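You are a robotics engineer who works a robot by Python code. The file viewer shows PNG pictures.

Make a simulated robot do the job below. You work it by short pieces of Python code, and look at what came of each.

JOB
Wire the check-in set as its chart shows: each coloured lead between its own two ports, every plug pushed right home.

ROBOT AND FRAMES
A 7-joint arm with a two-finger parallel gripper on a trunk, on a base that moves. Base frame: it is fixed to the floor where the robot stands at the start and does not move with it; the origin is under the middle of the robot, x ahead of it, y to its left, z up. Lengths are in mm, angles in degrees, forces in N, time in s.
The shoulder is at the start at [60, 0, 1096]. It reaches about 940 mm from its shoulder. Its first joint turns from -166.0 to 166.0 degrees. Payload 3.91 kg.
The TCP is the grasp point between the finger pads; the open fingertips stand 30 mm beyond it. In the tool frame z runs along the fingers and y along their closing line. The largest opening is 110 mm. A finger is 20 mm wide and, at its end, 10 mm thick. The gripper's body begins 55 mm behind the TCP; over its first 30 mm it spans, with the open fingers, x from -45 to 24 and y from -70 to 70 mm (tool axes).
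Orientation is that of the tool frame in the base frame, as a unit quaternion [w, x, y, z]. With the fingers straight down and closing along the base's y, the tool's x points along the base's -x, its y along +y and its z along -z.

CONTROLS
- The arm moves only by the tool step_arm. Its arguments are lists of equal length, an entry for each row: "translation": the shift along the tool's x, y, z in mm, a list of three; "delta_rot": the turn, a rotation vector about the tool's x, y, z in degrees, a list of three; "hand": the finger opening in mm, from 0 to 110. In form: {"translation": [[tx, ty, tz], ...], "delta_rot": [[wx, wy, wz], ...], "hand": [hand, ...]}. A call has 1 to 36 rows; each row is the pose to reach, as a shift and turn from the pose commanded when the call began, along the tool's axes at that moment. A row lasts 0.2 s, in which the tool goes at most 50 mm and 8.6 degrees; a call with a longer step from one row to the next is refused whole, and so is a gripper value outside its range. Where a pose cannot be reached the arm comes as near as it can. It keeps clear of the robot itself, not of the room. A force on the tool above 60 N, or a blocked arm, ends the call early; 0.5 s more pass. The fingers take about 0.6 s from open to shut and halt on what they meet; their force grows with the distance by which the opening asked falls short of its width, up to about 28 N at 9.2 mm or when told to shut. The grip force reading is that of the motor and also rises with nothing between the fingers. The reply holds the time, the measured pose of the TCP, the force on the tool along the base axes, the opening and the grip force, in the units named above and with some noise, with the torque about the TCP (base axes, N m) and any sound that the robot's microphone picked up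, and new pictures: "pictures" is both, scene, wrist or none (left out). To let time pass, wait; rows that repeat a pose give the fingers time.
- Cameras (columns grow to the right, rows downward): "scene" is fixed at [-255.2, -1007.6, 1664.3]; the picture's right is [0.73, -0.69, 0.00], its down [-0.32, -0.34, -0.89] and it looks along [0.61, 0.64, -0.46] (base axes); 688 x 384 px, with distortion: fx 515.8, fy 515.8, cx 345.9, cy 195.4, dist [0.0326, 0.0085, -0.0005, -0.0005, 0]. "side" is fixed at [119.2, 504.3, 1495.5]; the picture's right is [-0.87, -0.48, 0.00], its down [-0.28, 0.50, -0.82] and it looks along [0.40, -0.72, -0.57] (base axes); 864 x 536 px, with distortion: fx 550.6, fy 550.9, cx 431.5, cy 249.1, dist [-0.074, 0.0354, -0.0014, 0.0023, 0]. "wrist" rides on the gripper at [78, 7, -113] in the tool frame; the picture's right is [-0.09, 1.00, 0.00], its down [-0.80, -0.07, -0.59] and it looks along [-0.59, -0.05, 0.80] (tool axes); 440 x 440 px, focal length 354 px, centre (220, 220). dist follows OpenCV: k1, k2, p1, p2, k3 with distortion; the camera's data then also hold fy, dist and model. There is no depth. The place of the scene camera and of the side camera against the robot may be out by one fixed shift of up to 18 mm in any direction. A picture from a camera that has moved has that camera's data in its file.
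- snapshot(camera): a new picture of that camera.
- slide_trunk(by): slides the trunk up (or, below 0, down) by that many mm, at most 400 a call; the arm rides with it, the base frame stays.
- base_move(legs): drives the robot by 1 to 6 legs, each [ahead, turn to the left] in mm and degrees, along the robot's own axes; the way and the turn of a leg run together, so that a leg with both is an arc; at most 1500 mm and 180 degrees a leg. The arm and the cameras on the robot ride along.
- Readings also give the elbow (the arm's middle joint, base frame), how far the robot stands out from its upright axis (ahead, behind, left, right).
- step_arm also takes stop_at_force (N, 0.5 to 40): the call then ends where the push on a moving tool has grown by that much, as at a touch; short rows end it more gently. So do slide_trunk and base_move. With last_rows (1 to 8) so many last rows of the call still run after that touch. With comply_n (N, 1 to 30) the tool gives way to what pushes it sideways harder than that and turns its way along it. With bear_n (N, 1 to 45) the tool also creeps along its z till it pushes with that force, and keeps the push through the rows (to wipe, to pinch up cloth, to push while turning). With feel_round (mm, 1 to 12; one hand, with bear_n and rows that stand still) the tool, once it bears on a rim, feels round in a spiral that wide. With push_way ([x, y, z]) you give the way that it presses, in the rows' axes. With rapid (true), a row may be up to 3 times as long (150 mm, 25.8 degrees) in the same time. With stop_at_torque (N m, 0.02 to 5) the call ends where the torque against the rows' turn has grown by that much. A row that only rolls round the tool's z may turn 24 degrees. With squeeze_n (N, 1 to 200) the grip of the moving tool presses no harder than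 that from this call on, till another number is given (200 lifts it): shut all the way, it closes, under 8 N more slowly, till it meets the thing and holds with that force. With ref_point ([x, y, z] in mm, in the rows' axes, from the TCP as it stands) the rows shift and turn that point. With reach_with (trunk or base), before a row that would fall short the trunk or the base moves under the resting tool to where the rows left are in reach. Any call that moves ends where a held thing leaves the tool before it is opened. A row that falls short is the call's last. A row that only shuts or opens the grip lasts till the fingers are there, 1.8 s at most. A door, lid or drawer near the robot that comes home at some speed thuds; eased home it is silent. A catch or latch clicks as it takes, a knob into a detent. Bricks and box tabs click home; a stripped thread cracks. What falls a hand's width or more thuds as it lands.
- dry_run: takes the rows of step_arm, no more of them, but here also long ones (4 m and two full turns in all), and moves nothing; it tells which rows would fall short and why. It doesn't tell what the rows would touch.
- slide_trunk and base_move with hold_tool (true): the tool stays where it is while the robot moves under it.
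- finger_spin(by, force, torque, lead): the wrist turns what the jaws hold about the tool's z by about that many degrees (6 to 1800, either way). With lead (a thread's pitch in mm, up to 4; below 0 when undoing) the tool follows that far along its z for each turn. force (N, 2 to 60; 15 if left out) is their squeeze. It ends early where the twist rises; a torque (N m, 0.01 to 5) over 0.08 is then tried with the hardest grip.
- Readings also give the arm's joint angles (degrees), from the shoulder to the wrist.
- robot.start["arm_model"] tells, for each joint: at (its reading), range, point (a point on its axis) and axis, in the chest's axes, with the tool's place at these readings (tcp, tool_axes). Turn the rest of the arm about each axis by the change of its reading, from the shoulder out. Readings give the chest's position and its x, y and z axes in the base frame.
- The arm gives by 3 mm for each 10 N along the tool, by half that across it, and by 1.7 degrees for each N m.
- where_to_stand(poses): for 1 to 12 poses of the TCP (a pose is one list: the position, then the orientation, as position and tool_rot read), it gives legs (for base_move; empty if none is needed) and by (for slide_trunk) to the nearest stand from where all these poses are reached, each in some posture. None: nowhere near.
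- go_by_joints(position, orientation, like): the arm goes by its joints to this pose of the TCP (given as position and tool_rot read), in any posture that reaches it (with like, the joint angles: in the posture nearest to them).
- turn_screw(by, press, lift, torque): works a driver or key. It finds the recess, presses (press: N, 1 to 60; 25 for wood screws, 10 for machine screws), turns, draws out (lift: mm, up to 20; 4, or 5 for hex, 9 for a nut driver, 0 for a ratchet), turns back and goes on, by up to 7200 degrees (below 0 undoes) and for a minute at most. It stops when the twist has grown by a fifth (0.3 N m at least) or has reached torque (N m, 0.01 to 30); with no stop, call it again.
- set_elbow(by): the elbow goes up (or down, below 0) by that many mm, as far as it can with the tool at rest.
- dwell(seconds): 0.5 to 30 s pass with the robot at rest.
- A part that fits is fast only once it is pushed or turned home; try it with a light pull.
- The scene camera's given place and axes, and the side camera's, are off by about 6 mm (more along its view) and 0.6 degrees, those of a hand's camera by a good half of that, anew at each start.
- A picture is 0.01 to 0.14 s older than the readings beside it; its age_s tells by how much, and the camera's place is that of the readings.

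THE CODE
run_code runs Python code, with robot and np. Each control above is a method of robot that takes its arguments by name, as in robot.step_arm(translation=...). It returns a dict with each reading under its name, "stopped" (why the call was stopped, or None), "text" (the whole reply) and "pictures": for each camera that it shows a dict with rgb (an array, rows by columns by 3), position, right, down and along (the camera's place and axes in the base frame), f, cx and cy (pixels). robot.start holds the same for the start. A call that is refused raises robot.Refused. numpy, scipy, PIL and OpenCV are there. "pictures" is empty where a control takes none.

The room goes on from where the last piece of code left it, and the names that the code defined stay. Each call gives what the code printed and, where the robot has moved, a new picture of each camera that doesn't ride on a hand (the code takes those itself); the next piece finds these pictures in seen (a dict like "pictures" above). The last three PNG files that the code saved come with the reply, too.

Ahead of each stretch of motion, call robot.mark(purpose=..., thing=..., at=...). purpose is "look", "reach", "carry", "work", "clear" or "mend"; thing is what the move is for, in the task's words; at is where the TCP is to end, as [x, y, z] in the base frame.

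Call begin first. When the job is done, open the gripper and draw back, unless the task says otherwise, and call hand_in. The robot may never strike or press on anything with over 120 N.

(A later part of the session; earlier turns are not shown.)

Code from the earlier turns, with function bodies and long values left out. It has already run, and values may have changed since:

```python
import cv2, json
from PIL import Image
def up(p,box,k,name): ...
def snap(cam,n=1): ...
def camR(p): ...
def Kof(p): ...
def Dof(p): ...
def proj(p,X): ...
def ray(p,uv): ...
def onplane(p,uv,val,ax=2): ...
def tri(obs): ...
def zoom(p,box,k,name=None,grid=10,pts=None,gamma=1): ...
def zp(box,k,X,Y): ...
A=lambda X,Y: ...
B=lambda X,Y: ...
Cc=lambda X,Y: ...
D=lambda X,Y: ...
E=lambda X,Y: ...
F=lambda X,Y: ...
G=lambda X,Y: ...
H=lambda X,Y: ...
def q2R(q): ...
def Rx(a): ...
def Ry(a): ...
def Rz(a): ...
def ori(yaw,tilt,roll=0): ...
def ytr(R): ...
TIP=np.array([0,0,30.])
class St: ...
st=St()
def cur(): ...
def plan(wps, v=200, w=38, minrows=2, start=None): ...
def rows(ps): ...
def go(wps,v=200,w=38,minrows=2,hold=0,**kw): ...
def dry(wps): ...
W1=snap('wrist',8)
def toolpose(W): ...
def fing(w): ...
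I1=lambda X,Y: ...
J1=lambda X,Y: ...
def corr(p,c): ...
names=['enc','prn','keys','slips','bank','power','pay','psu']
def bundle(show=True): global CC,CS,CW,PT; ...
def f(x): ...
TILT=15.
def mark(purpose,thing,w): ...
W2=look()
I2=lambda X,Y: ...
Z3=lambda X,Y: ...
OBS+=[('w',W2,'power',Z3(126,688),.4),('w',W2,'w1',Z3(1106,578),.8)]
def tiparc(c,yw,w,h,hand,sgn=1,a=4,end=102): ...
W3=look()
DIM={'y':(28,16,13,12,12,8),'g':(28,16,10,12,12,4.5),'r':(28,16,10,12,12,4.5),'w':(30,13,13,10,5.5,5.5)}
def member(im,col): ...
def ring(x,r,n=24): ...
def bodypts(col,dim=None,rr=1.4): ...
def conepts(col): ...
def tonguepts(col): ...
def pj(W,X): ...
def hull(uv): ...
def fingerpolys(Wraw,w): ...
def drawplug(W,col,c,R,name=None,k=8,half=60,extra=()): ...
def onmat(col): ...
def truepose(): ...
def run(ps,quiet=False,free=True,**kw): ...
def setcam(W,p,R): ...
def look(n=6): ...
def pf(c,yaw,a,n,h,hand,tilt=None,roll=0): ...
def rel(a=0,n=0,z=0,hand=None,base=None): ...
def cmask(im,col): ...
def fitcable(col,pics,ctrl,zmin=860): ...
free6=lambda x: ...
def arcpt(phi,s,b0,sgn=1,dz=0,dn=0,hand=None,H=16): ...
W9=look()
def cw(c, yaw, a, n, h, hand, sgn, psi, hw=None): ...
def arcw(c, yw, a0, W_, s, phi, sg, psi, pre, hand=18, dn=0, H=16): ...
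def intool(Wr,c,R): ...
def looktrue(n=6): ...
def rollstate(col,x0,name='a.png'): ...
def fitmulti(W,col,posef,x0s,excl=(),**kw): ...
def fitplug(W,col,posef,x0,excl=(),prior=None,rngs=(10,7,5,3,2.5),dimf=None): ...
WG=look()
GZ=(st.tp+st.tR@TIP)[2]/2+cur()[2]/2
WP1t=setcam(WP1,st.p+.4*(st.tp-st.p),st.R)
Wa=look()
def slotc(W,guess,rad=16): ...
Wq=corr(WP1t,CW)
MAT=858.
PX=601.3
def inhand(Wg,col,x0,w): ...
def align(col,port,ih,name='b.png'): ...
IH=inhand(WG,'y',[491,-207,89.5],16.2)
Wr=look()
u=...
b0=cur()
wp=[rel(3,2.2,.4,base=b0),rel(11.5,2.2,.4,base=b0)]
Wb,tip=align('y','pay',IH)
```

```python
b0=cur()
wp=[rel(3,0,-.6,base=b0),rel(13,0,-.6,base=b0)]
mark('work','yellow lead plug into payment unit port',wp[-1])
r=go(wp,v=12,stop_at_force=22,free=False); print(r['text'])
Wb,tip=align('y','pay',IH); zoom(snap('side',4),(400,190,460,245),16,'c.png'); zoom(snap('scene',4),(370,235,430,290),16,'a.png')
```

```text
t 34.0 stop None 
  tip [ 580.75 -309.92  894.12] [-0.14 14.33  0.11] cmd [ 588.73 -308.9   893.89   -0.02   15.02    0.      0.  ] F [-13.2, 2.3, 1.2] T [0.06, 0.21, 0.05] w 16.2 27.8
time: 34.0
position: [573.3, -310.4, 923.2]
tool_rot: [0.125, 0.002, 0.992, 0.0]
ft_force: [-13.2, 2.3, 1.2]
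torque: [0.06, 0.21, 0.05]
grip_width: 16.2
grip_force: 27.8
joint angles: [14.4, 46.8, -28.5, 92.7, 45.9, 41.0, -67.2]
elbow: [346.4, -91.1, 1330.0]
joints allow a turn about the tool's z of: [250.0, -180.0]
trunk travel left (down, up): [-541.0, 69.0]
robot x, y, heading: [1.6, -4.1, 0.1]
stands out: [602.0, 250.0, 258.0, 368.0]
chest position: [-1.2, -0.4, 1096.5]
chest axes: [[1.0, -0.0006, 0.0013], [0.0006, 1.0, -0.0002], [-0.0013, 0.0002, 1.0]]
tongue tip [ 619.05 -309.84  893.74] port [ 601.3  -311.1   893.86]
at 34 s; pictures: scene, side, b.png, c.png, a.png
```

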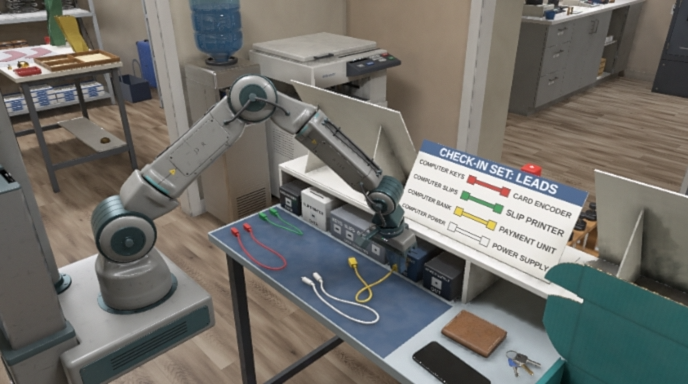

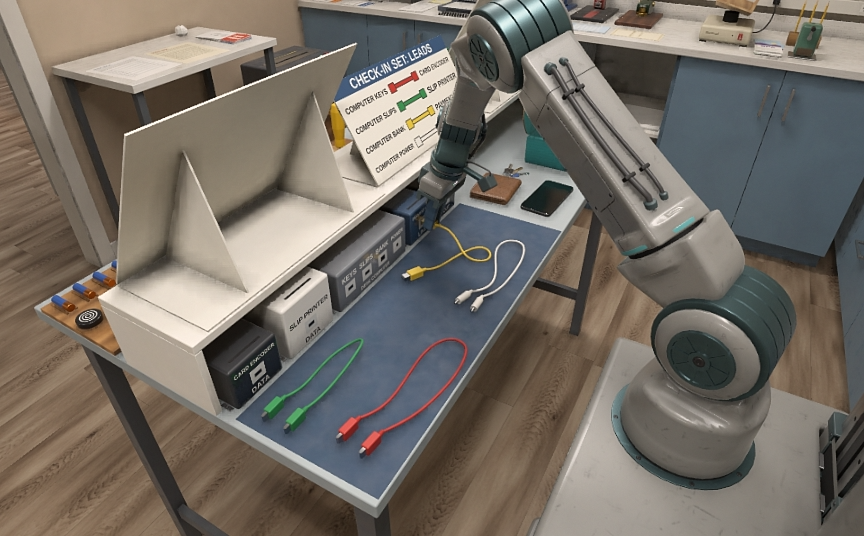

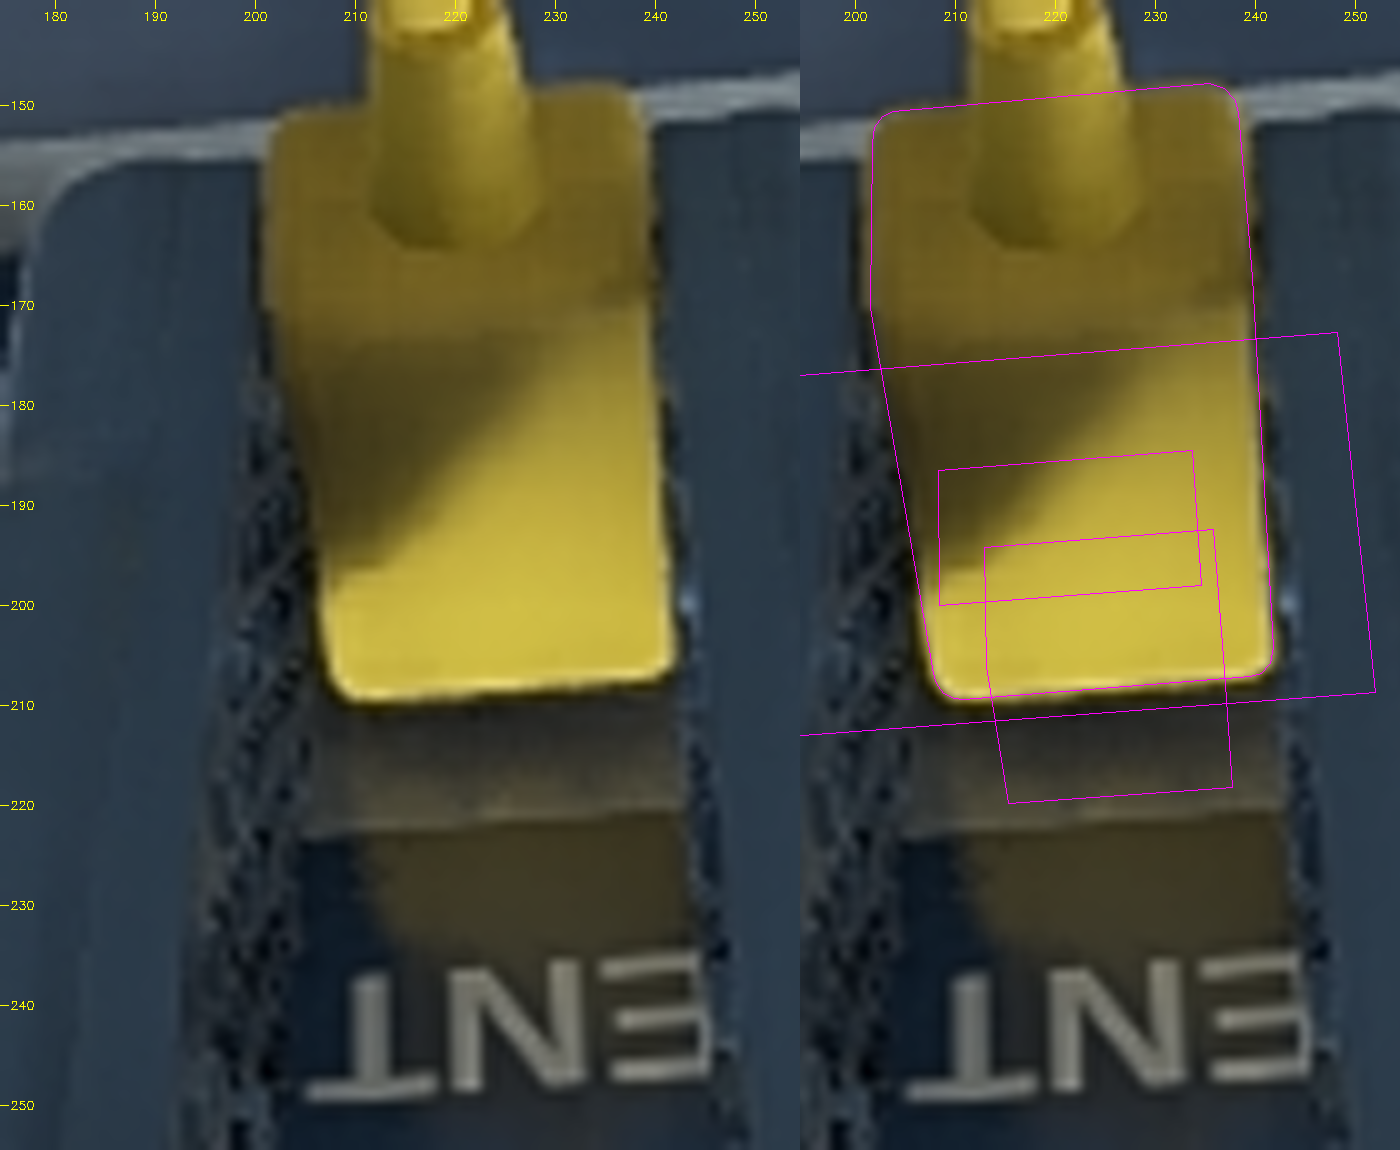

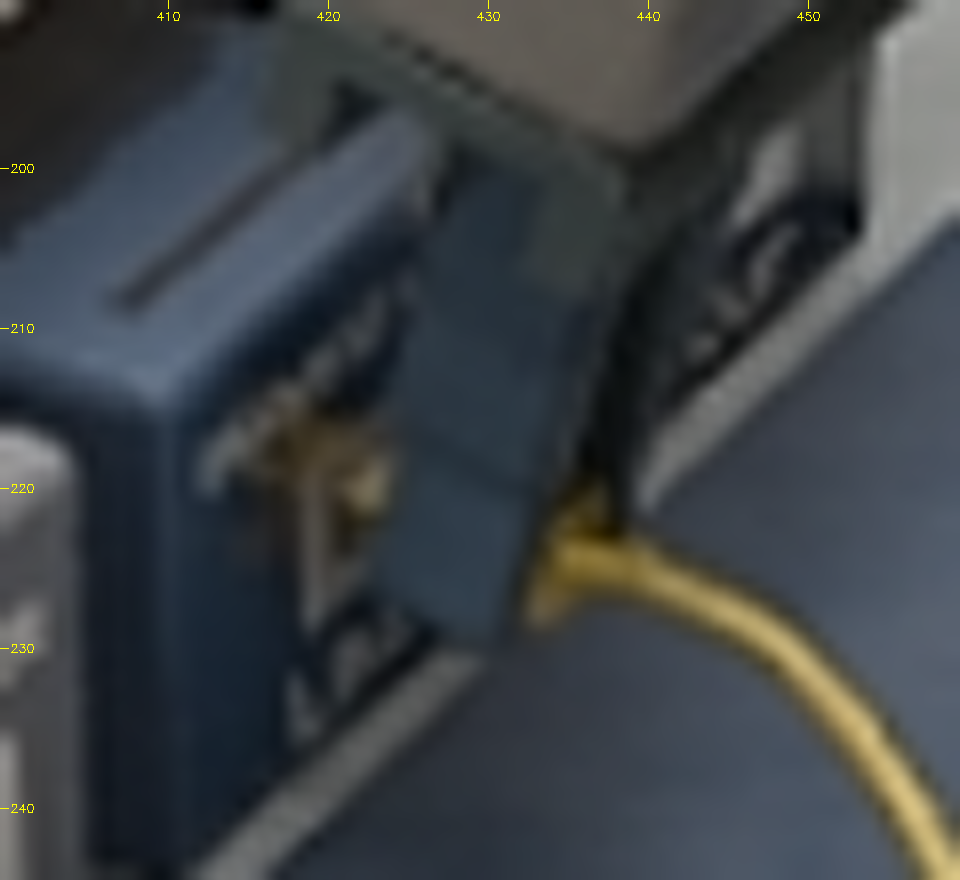

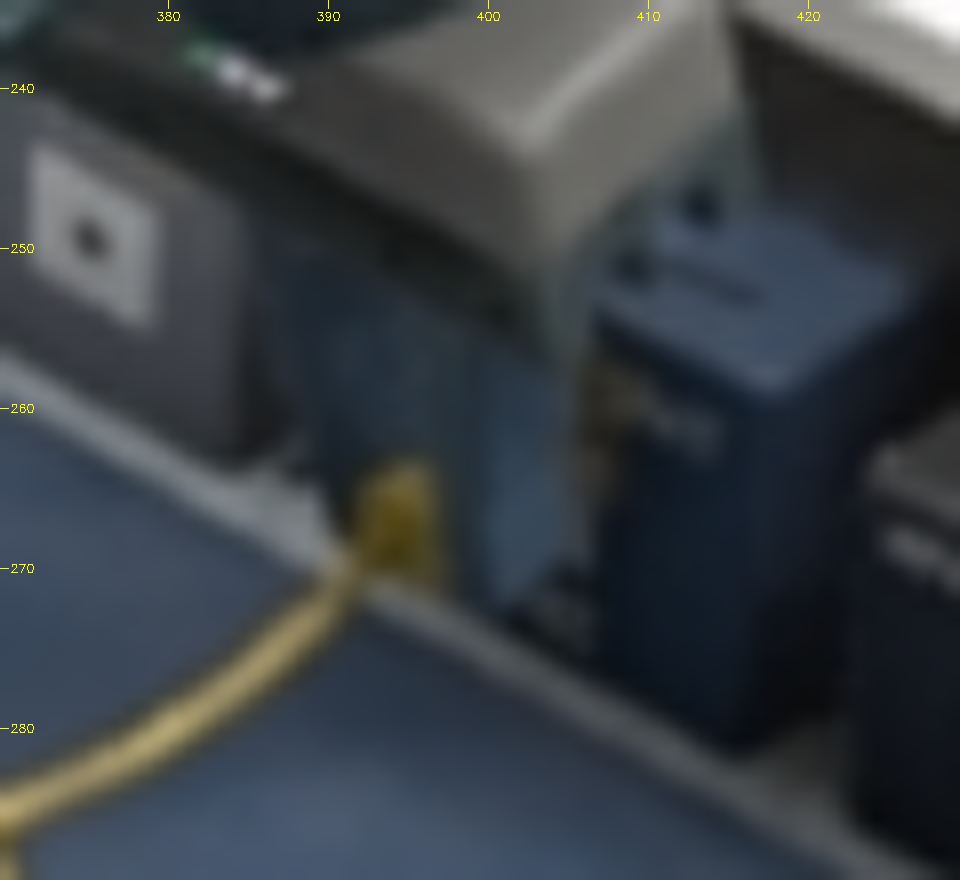

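```python
for r in st.log: print(r['time'],r['ft_force'],r['torque'],r['chest position'],r['chest axes'][0])
Ss=corr(snap('side',4),CS); Cs=corr(snap('scene',4),CC)
print('shelf edge scene',[onplane(Cs,Cc(*q),995.5) for q in [(130,0),(810,330),(1400,590)]])
bump=st.tp+np.array([[-45,y,z] for y in(-15,15) for z in(-57,-92)])@st.tR.T
edge=np.array([[616,y,995.5] for y in range(-380,-240,15)])
zoom(Ss,(395,110,505,235),9,'a.png',pts=np.vstack([proj(Ss,bump),proj(Ss,edge)])); zoom(Cs,(340,175,450,285),9,'b.png',pts=np.vstack([proj(Cs,bump),proj(Cs,edge)]))
print(bump)
```

```text
2.6 [0.0, 1.4, -0.3] [-0.05, 0.0, 0.02] [-0.3, -0.4, 1096.6] [1.0, 0.0, -0.0001]
6.9 [-0.1, -0.2, 0.3] [-0.02, 0.0, -0.01] [-0.3, -0.5, 1096.7] [1.0, 0.0, -0.0001]
8.5 [0.7, 0.3, -0.6] [0.03, 0.02, -0.01] [-0.4, -0.4, 1096.7] [1.0, 0.0, 0.0]
10.1 [1.0, 0.2, 0.7] [-0.03, -0.03, -0.01] [-0.3, -0.5, 1096.7] [1.0, 0.0, -0.0001]
10.9 [0.9, -0.7, 11.2] [-0.1, -0.25, -0.02] [-0.8, -0.3, 1096.9] [1.0, -0.0002, 0.0005]
12.3 [-0.1, -0.8, 0.5] [-0.04, -0.01, 0.02] [-0.3, -0.6, 1096.6] [1.0, 0.0003, -0.0001]
14.1 [-1.3, 0.5, 4.7] [0.02, 0.12, -0.03] [-0.6, -0.3, 1096.8] [1.0, 0.0, 0.0002]
15.7 [-2.0, 1.0, 8.1] [-0.03, 0.14, 0.03] [-0.9, -0.4, 1096.8] [1.0, -0.0003, 0.0005]
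16.9 [-0.2, -0.8, 0.4] [-0.02, 0.01, 0.0] [-0.2, -0.5, 1096.7] [1.0, 0.0002, -0.0001]
18.5 [1.1, 2.1, 7.3] [0.06, 0.11, -0.02] [-0.6, -0.2, 1096.9] [1.0, 0.0001, 0.0002]
19.9 [0.2, -0.5, 6.2] [-0.02, 0.0, 0.04] [-0.6, -0.4, 1096.8] [1.0, -0.0004, 0.0001]
20.8 [-0.4, 0.0, -0.1] [0.0, 0.01, -0.02] [-0.4, -0.5, 1096.7] [1.0, 0.0002, 0.0]
22.4 [-1.0, -0.3, 0.1] [0.0, 0.06, 0.0] [0.0, -0.6, 1096.8] [1.0, -0.0001, -0.0004]
24.0 [-0.3, -0.5, 0.7] [0.04, -0.02, 0.03] [-0.3, -0.5, 1096.8] [1.0, 0.0, -0.0001]
27.4 [-0.1, -0.1, 0.0] [0.01, 0.0, -0.05] [-0.3, -0.3, 1096.6] [1.0, 0.0, -0.0001]
29.4 [-0.3, 0.7, -0.7] [0.0, 0.01, 0.0] [-0.4, -0.5, 1097.1] [1.0, 0.0, 0.0001]
30.9 [0.4, -0.2, -0.3] [-0.01, 0.01, -0.02] [-0.5, -0.6, 1096.7] [1.0, 0.0, 0.0001]
32.5 [-3.4, 0.2, -2.5] [-0.03, 0.17, -0.01] [-0.5, -0.6, 1096.6] [1.0, -0.0002, 0.0]
34.0 [-13.2, 2.3, 1.2] [0.06, 0.21, 0.05] [-1.2, -0.4, 1096.5] [1.0, -0.0006, 0.0013]
shelf edge scene [array([617.41, 171.64, 995.5 ]), array([ 616.53, -233.27,  995.5 ]), array([ 628.63, -481.07,  995.5 ])]
[[ 602.78 -325.15  989.52]
 [ 594.11 -325.19 1023.43]
 [ 602.85 -295.15  989.57]
 [ 594.19 -295.19 1023.49]]
at 34 s; pictures: a.png, b.png
```

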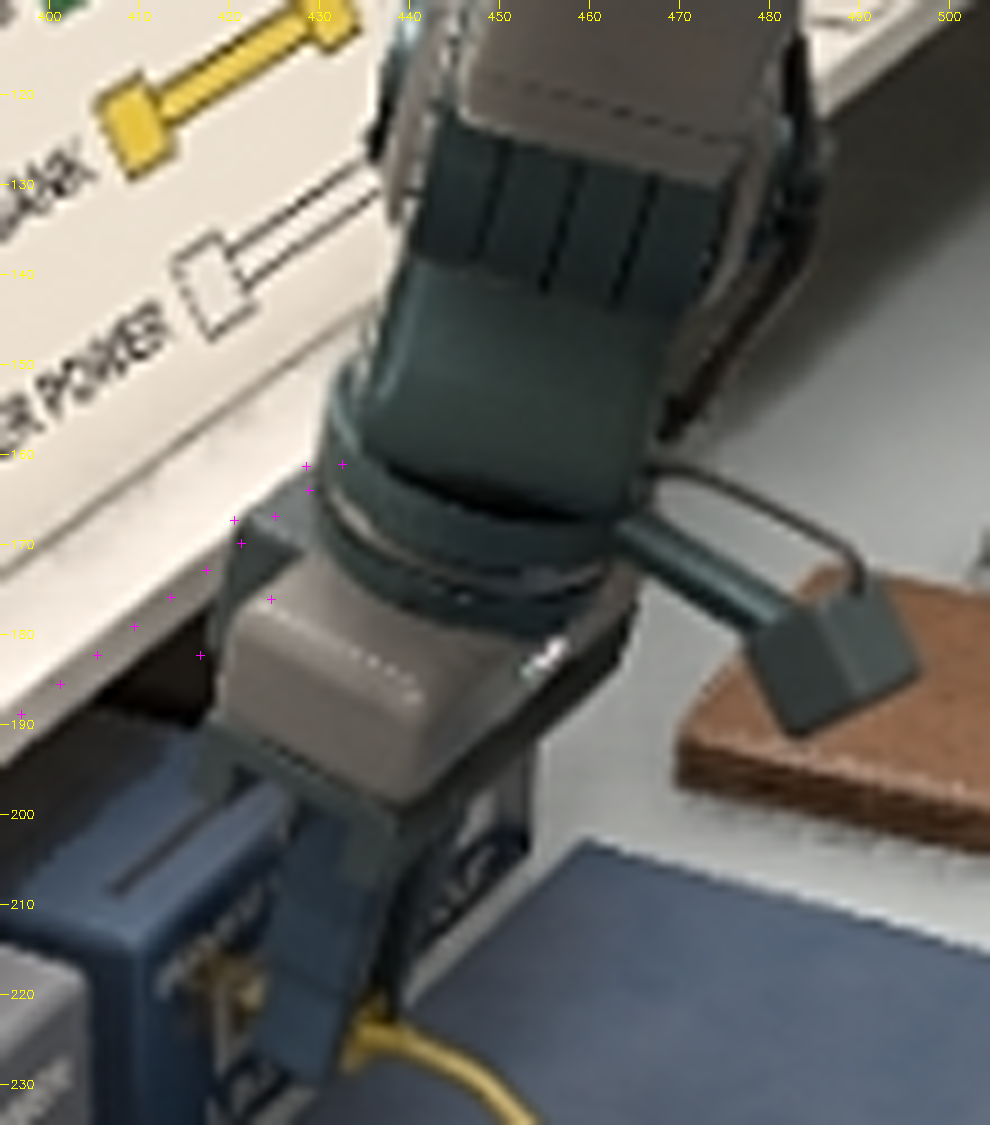

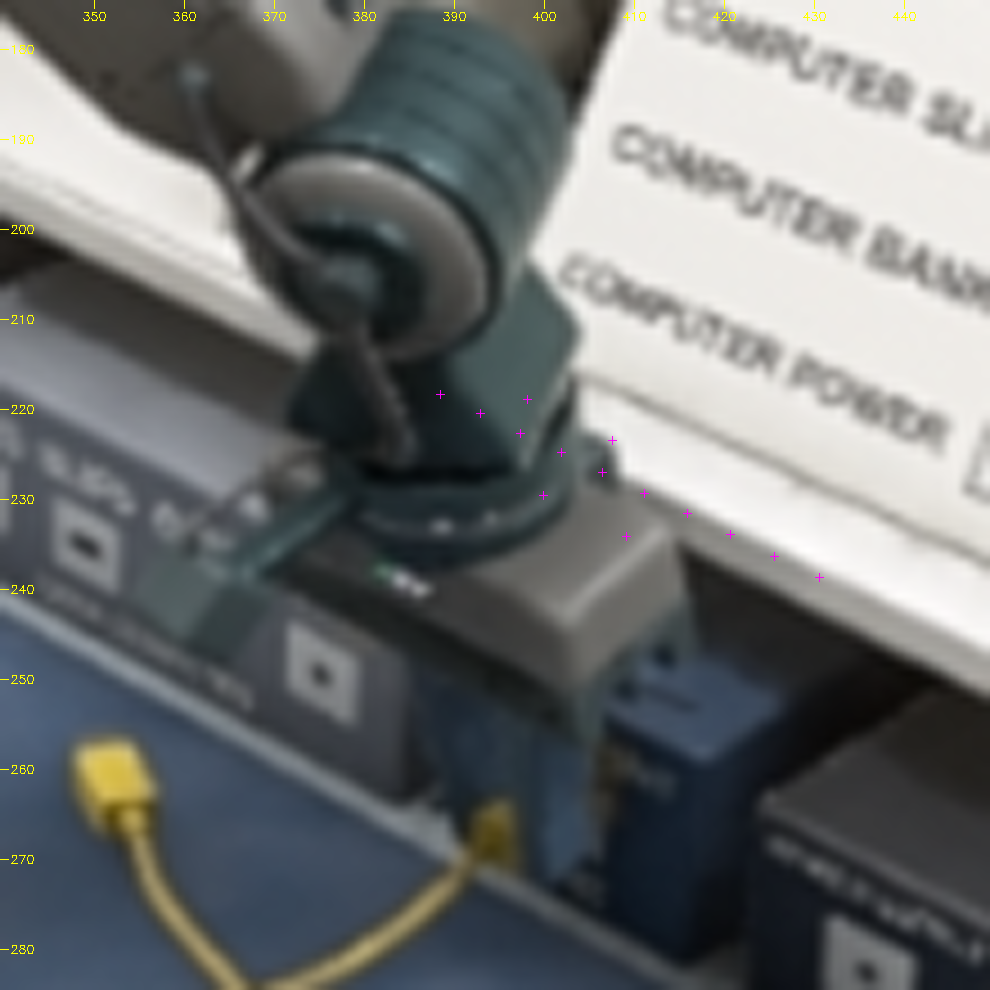

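```python
b0=cur()
wp=[rel(8,0,0,base=b0)]
mark('work','yellow lead plug into payment unit port',rel(-5))
r=go(wp,v=12,stop_at_force=14,free=False); print(r['text'])
Wb,tip=align('y','pay',IH); zoom(snap('side',4),(400,190,460,245),16,'c.png')
```

```text
t 35.7 stop stopped in row 5: the force on the tool changed by as much as was asked; the commanded pose now lies on the row's line, as far along as the tool got 
  tip [ 584.97 -310.68  894.24] [-0.26 14.3   0.29] cmd [ 596.73 -308.91  893.89   -0.02   15.02    0.      0.  ] F [-7.3, -0.7, -0.3] T [-0.01, 0.08, -0.03] w 16.2 27.6
    {'heard': 'snap'}
time: 35.7
position: [577.7, -311.2, 923.4]
tool_rot: [0.125, 0.003, 0.992, 0.002]
ft_force: [-7.3, -0.7, -0.3]
torque: [-0.01, 0.08, -0.03]
grip_width: 16.2
grip_force: 27.6
joint angles: [14.5, 47.0, -28.4, 92.2, 45.8, 41.1, -66.7]
elbow: [348.7, -91.6, 1329.6]
joints allow a turn about the tool's z of: [250.0, -180.0]
trunk travel left (down, up): [-541.0, 69.0]
robot x, y, heading: [2.0, -4.1, 0.2]
stands out: [605.0, 250.0, 258.0, 369.0]
chest position: [-1.8, 0.8, 1095.1]
chest axes: [[1.0, 0.001, 0.0005], [-0.001, 1.0, 0.0001], [-0.0005, -0.0001, 1.0]]
heard: snap
stopped in row 5: the force on the tool changed by as much as was asked; the commanded pose now lies on the row's line, as far along as the tool got
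tongue tip [ 615.65 -311.73  894.19] port [ 601.3  -311.1   893.86]
at 36 s; pictures: scene, side, b.png, c.png
```

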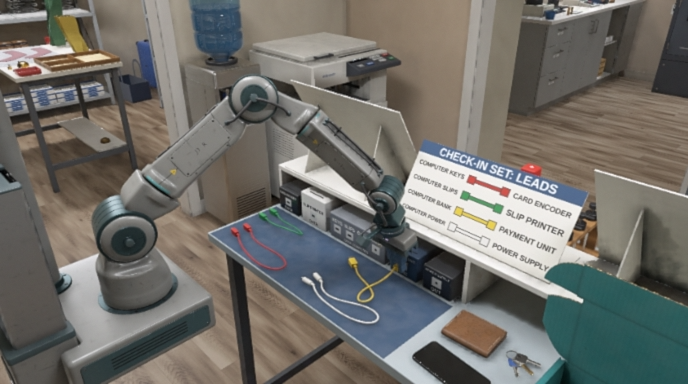

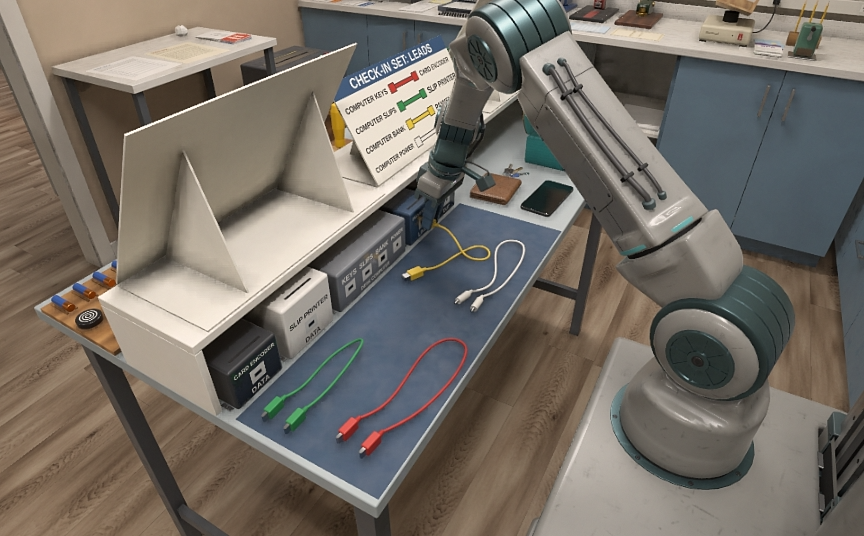

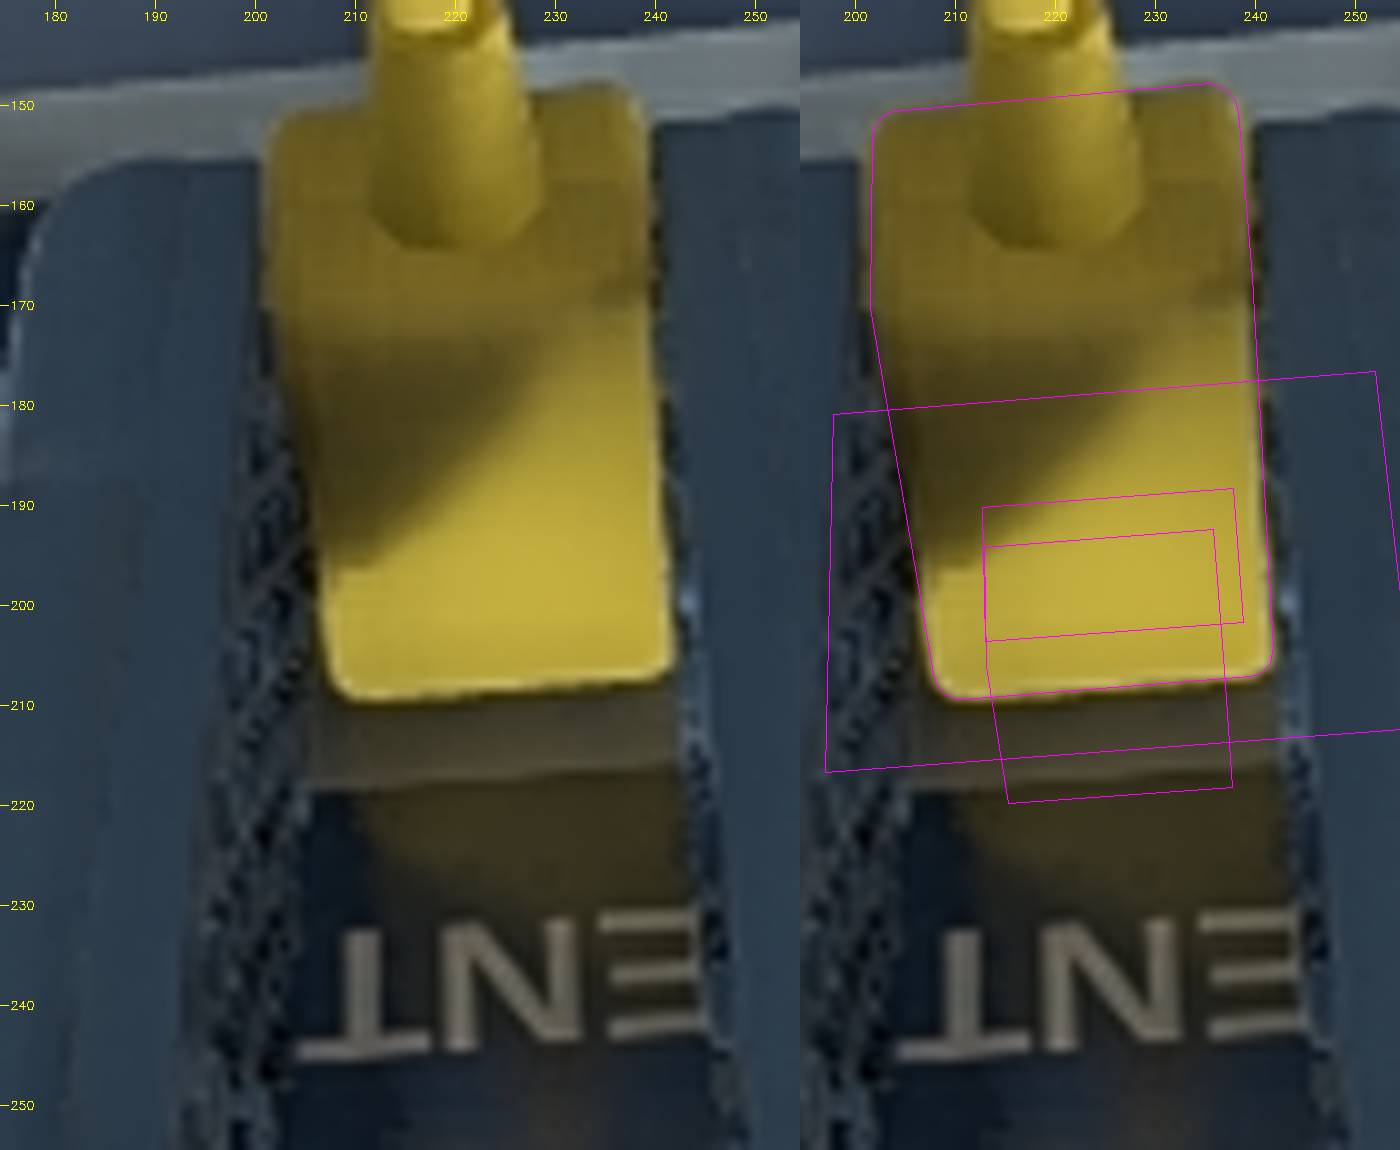

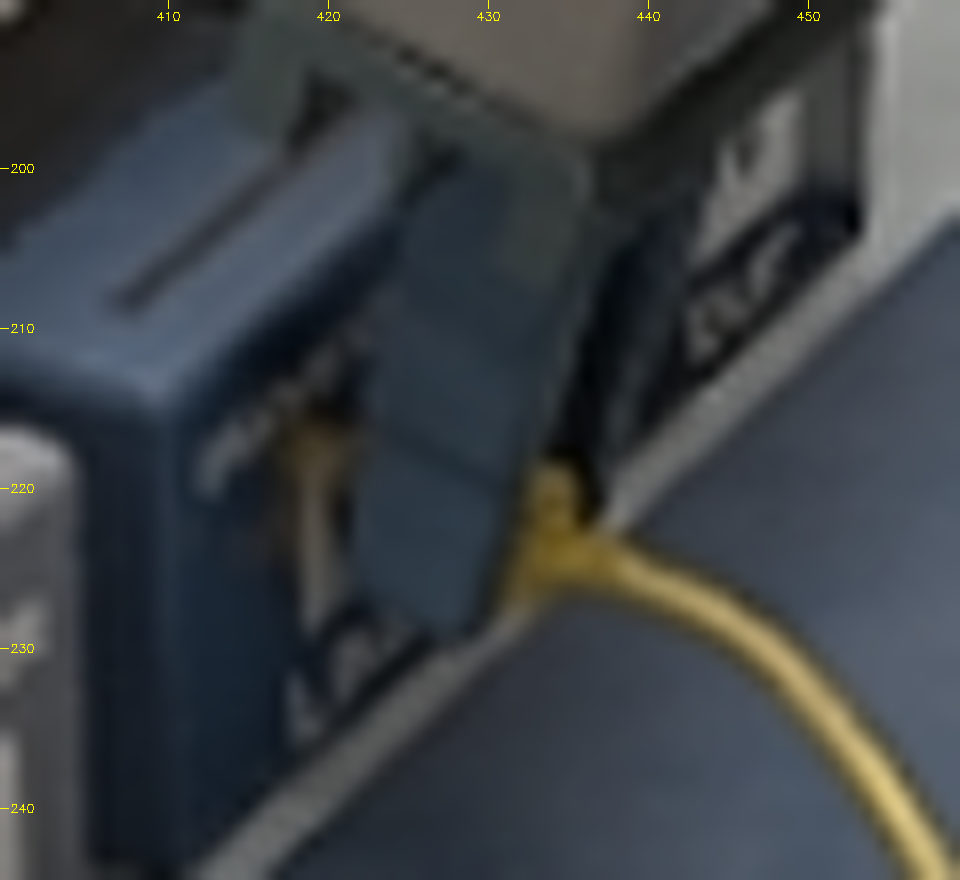

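```python
wp=[rel(-4,0,0)]
mark('work','yellow lead plug, light pull',cur())
r=go(wp,v=14,free=False)
Wb,tip=align('y','pay',IH)
Ss=corr(snap('side',6),CS); Cs=corr(snap('scene',6),CC)
def fitfar(col,pics,c0,yaws,roll):
    # pose of a plug on the mat from the fixed cameras
    out=[]
    for P in pics:
        x,e,n=fitmulti(P,col,lambda x:onmat(col)([*x,roll]),[[c0[0],c0[1],y] for y in yaws],rngs=(4,3,2,1.5)); out.append(x); print(x,e,n)
    return out
c0=onplane(Ss,(414.5,273.5),865); print(c0)
xs=fitfar('y',[Ss,Cs],c0,[45,60],0)
Image.fromarray(np.hstack([drawplug(P,'y',*onmat('y')([*x,0]),k=14,half=22) for P,x in zip([Ss,Cs],xs)])).save('a.png')
```

```text
t 36.5 stop None 
  tip [ 584.76 -310.83  894.5 ] [-0.09 15.06  0.15] cmd [ 581.33 -310.79  894.33   -0.02   15.02    0.      0.  ] F [1.4, -1.9, -0.5] T [-0.02, -0.04, -0.04] w 16.2 28.0
tongue tip [ 611.65 -311.73  894.19] port [ 601.3  -311.1   893.86]
[ 544.29 -185.23  865.  ]
[ 545.03 -188.69   67.96] 0.23029945277312724 24
[ 546.52 -184.77   62.3 ] 0.2448160257777917 18
at 37 s; pictures: scene, side, b.png, a.png
```

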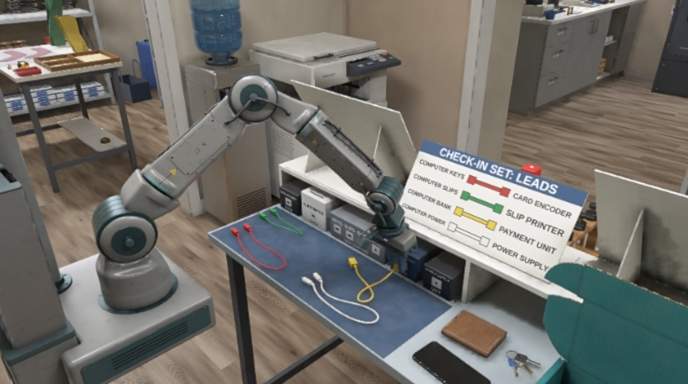

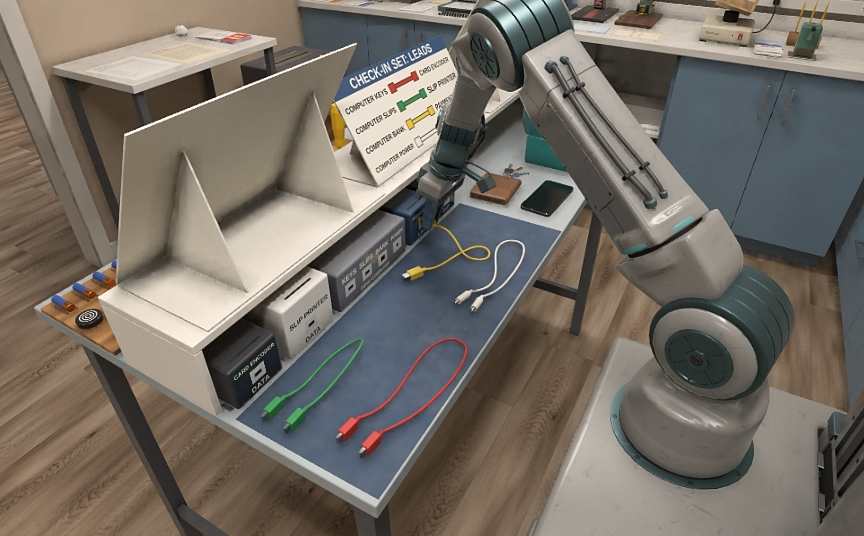

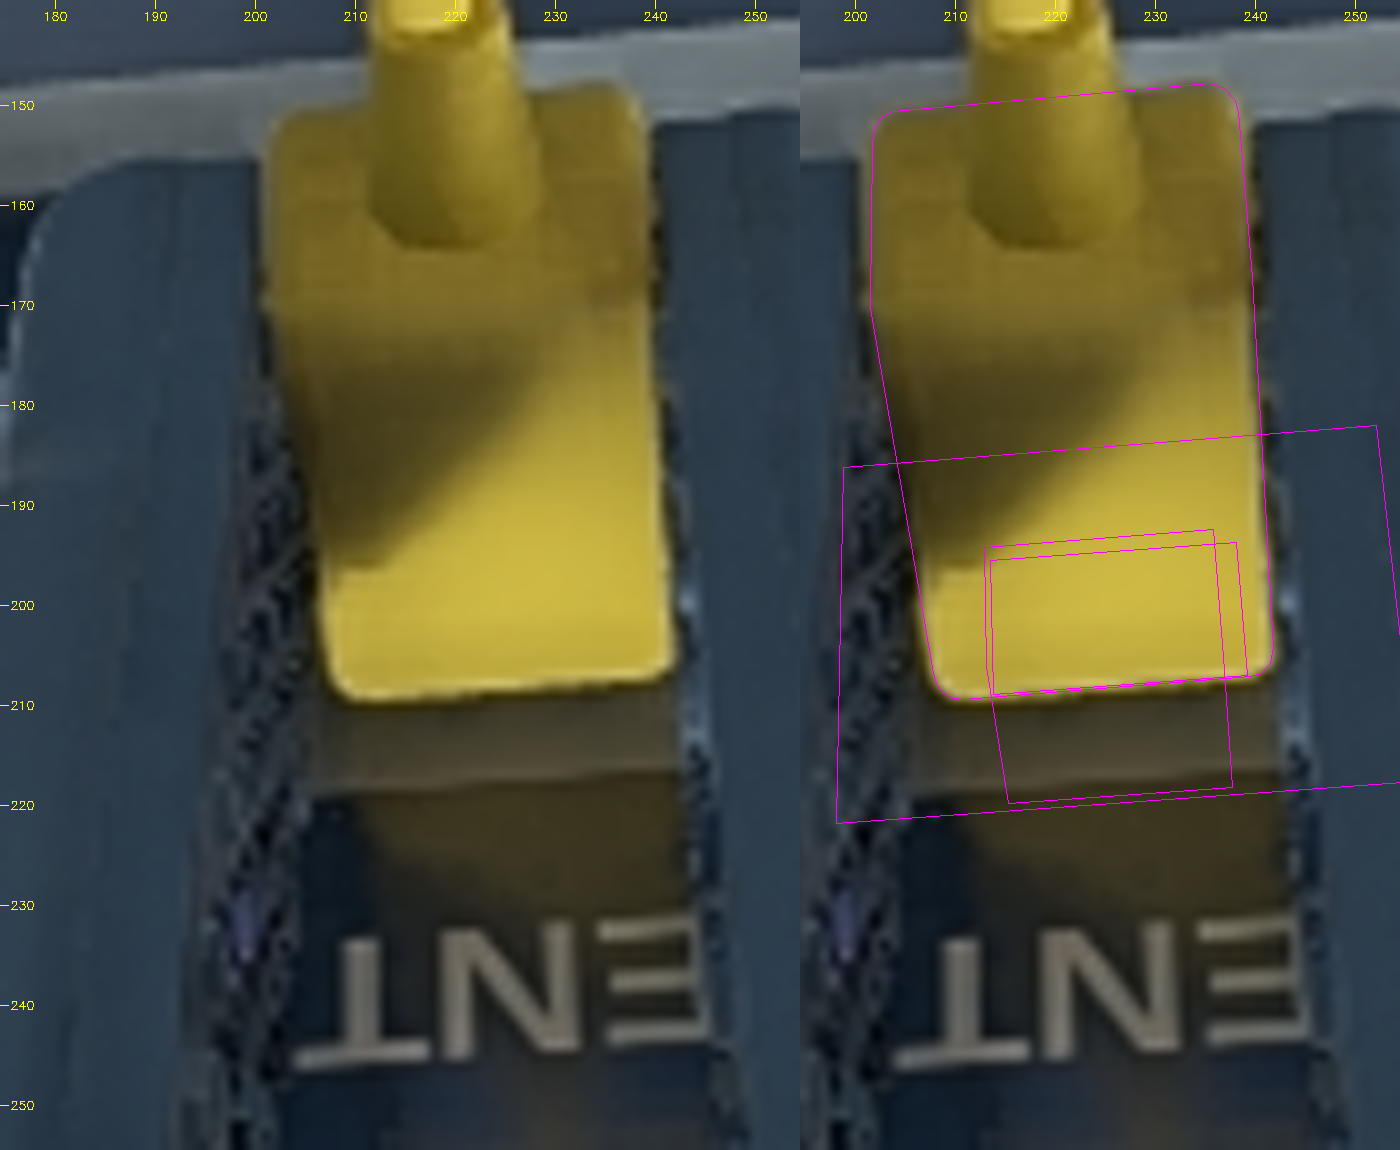

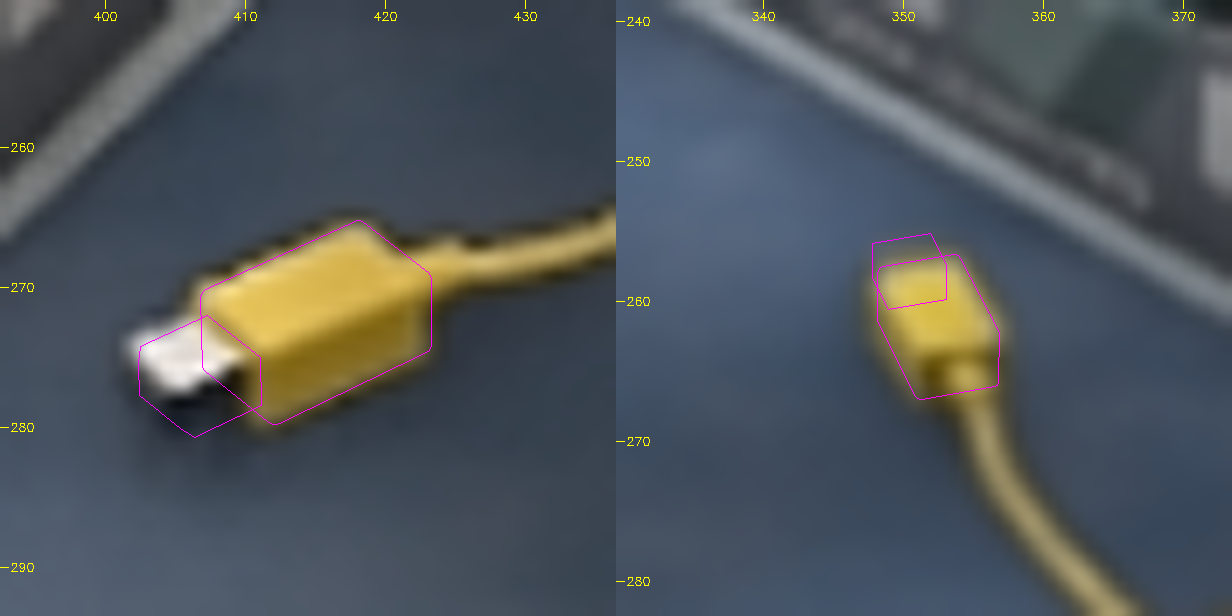

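```python
def grip(h,**kw): return run([(st.p.copy(),st.R.copy(),float(h))],**kw)
def release(thing,hand=28):
    st.p=st.tp.copy(); w=rel(-9,0,20,hand); mark('clear',thing,w)
    s0=cur(); s0[6]=hand
    return run([(st.p.copy(),st.R.copy(),float(hand))]+plan([w],v=90,start=s0))
release('yellow lead plug',30)
c=[545.5,-187]; yw=66
wp=[[552,-255,915,25,15,0,30],pf(c,yw,-6,0,36,30),pf(c,yw,-5,0,18,30)]
mark('reach','second yellow lead plug',wp[-1])
r=go(wp,v=130)
def seeplug(col,x0,name='a.png',k=7):
    Wr=look(); x,e,n=fitmulti(corr(Wr,CW),col,onmat(col),[[x0[0],x0[1],x0[2]+d,x0[3]] for d in(-6,0,6)],fingerpolys(Wr,st.r['grip_width']),prior=(lambda x:[(x[3]-x0[3])*(1 if col=='w' else .02)])); print('plug',x,e,n)
    drawplug(corr(Wr,CW),col,*onmat(col)(x),name,k=k); st.W=Wr; return x
x=seeplug('y',[*c,yw,0])
```

```text
t 37.9 stop None 
  tip [ 572.76 -308.98  914.74] [-0.07 15.11  0.13] cmd [ 575.73 -310.89  914.49   -0.02   15.02    0.     30.  ] F [-0.2, 0.4, 0.8] T [0.02, -0.03, -0.04] w 29.8 0.1
t 41.2 stop None 
  tip [ 543.68 -190.76  879.21] [65.87 14.77 -0.2 ] cmd [ 543.47 -191.57  880.89   66.     15.      0.     30.  ] F [-0.7, 0.6, -0.6] T [-0.02, 0.0, -0.05] w 29.8 0.0
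plug [ 545.75 -186.22   66.02    3.6 ] 0.3036751865749854 105
at 41 s; pictures: scene, side, a.png
```

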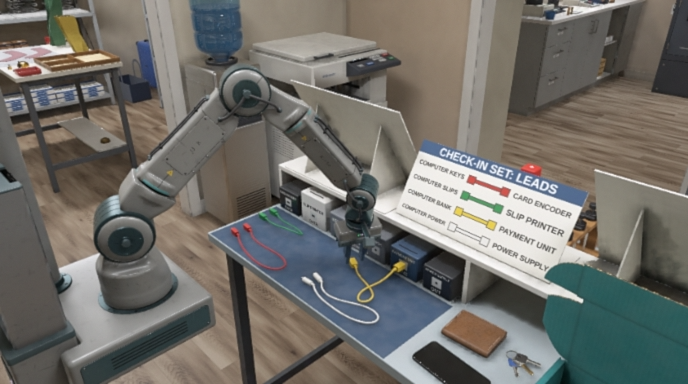

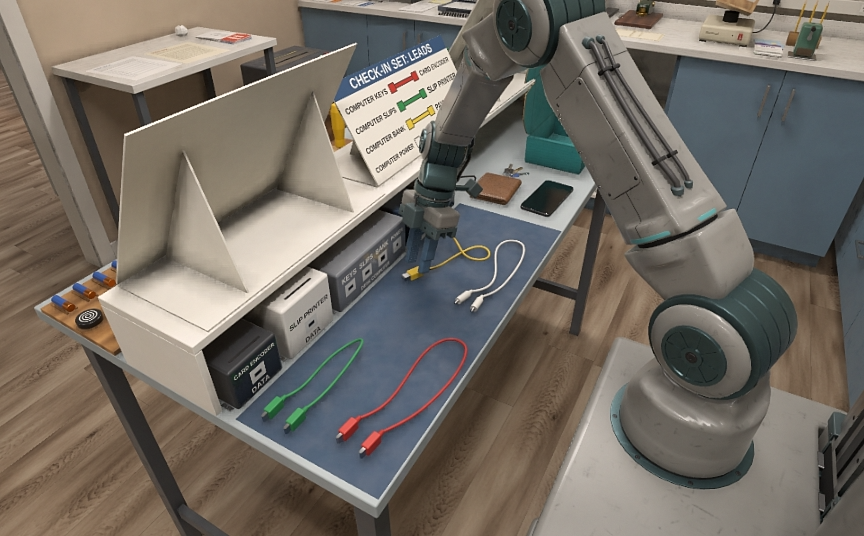

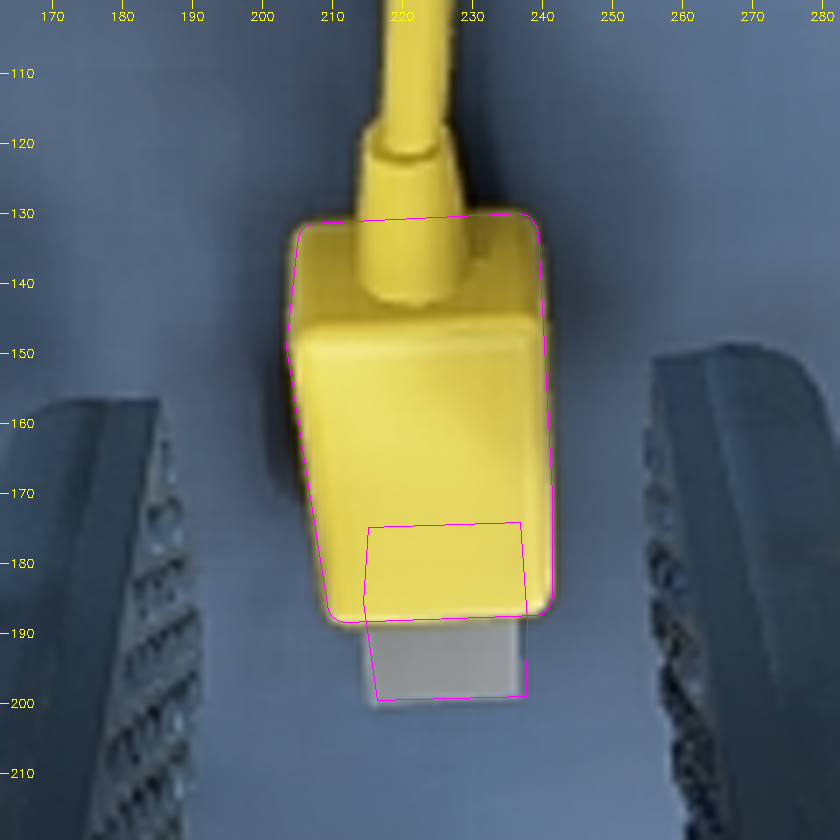

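```python
def grasp(col,x,thing,a=-4.8,h=2.0,hand=None):
    global GZ,IH,WG
    w=pf(x[:2],x[2],a,.9,h,hand or st.h); mark('reach',thing,w)
    ps=plan([w],v=50,w=25); ps+=[(ps[-1][0],ps[-1][1],0.)]
    r=run(ps); WG=look(); GZ=cur()[2]; IH=inhand(WG,col,x[:3],r['grip_width']); return r
def prepose(col,port,gap=7):
    L,w,h,tl=DIM[col][:4]; R=ori(0,TILT); off=R@(IH[0]+IH[1]@[L/2+tl,0,0]-TIP)
    return np.r_[np.array([PX-gap,PT[port][1],PZ])-off,0,TILT,0,0]
PZ=894.0; bundle(False); print({k:PT[k].round(1) for k in names},CW)
r=grasp('y',x,'second yellow lead plug')
if 15<r['grip_width']<17.5:
    w=prepose('y','bank'); b0=cur()
    wp=[[b0[0]+2,b0[1]+3,882,56,15,0,0],[556,-168,893,12,15,0,0],w]
    mark('carry','second yellow lead plug to computer BANK port',wp[-1])
    r=go(wp,v=80)
    Wb,tip=align('y','bank',IH); zoom(snap('side',3),(350,180,540,330),7,'c.png')
```

```text
{'enc': array([599.2, 159.4, 894.1]), 'prn': array([599.8,  39.2, 894.1]), 'keys': array([600.3, -65.7, 894.1]), 'slips': array([ 600.6, -115.7,  894.1]), 'bank': array([ 600.8, -165.1,  894.1]), 'power': array([ 601.1, -215.1,  894.1]), 'pay': array([ 601.5, -310.5,  894.1]), 'psu': array([ 602.1, -415.1,  894.1])} [-1.63 -1.13 -1.96  0.1  -0.05  0.07]
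t 42.6 stop None 
  tip [ 543.25 -190.5   864.54] [66.11 14.95  0.05] cmd [ 542.98 -190.24  864.89   66.02   15.      0.      0.  ] F [-0.5, 1.0, 0.2] T [0.02, 0.01, 0.01] w 15.8 27.8
in hand [ 545.55 -187.21   66.82] 0.28711249801963873 65 [-3.74 -0.98 30.95]
t 45.1 stop None 
  tip [ 563.96 -162.51  894.78] [ 0.06 14.91  0.04] cmd [ 564.44 -164.1   893.94   -0.     15.      0.      0.  ] F [1.7, 0.3, 0.0] T [0.0, 0.01, 0.01] w 15.7 27.1
tongue tip [ 594.11 -164.44  894.33] port [ 601.3  -165.08  894.08]
at 45 s; pictures: scene, side, b.png, c.png
```

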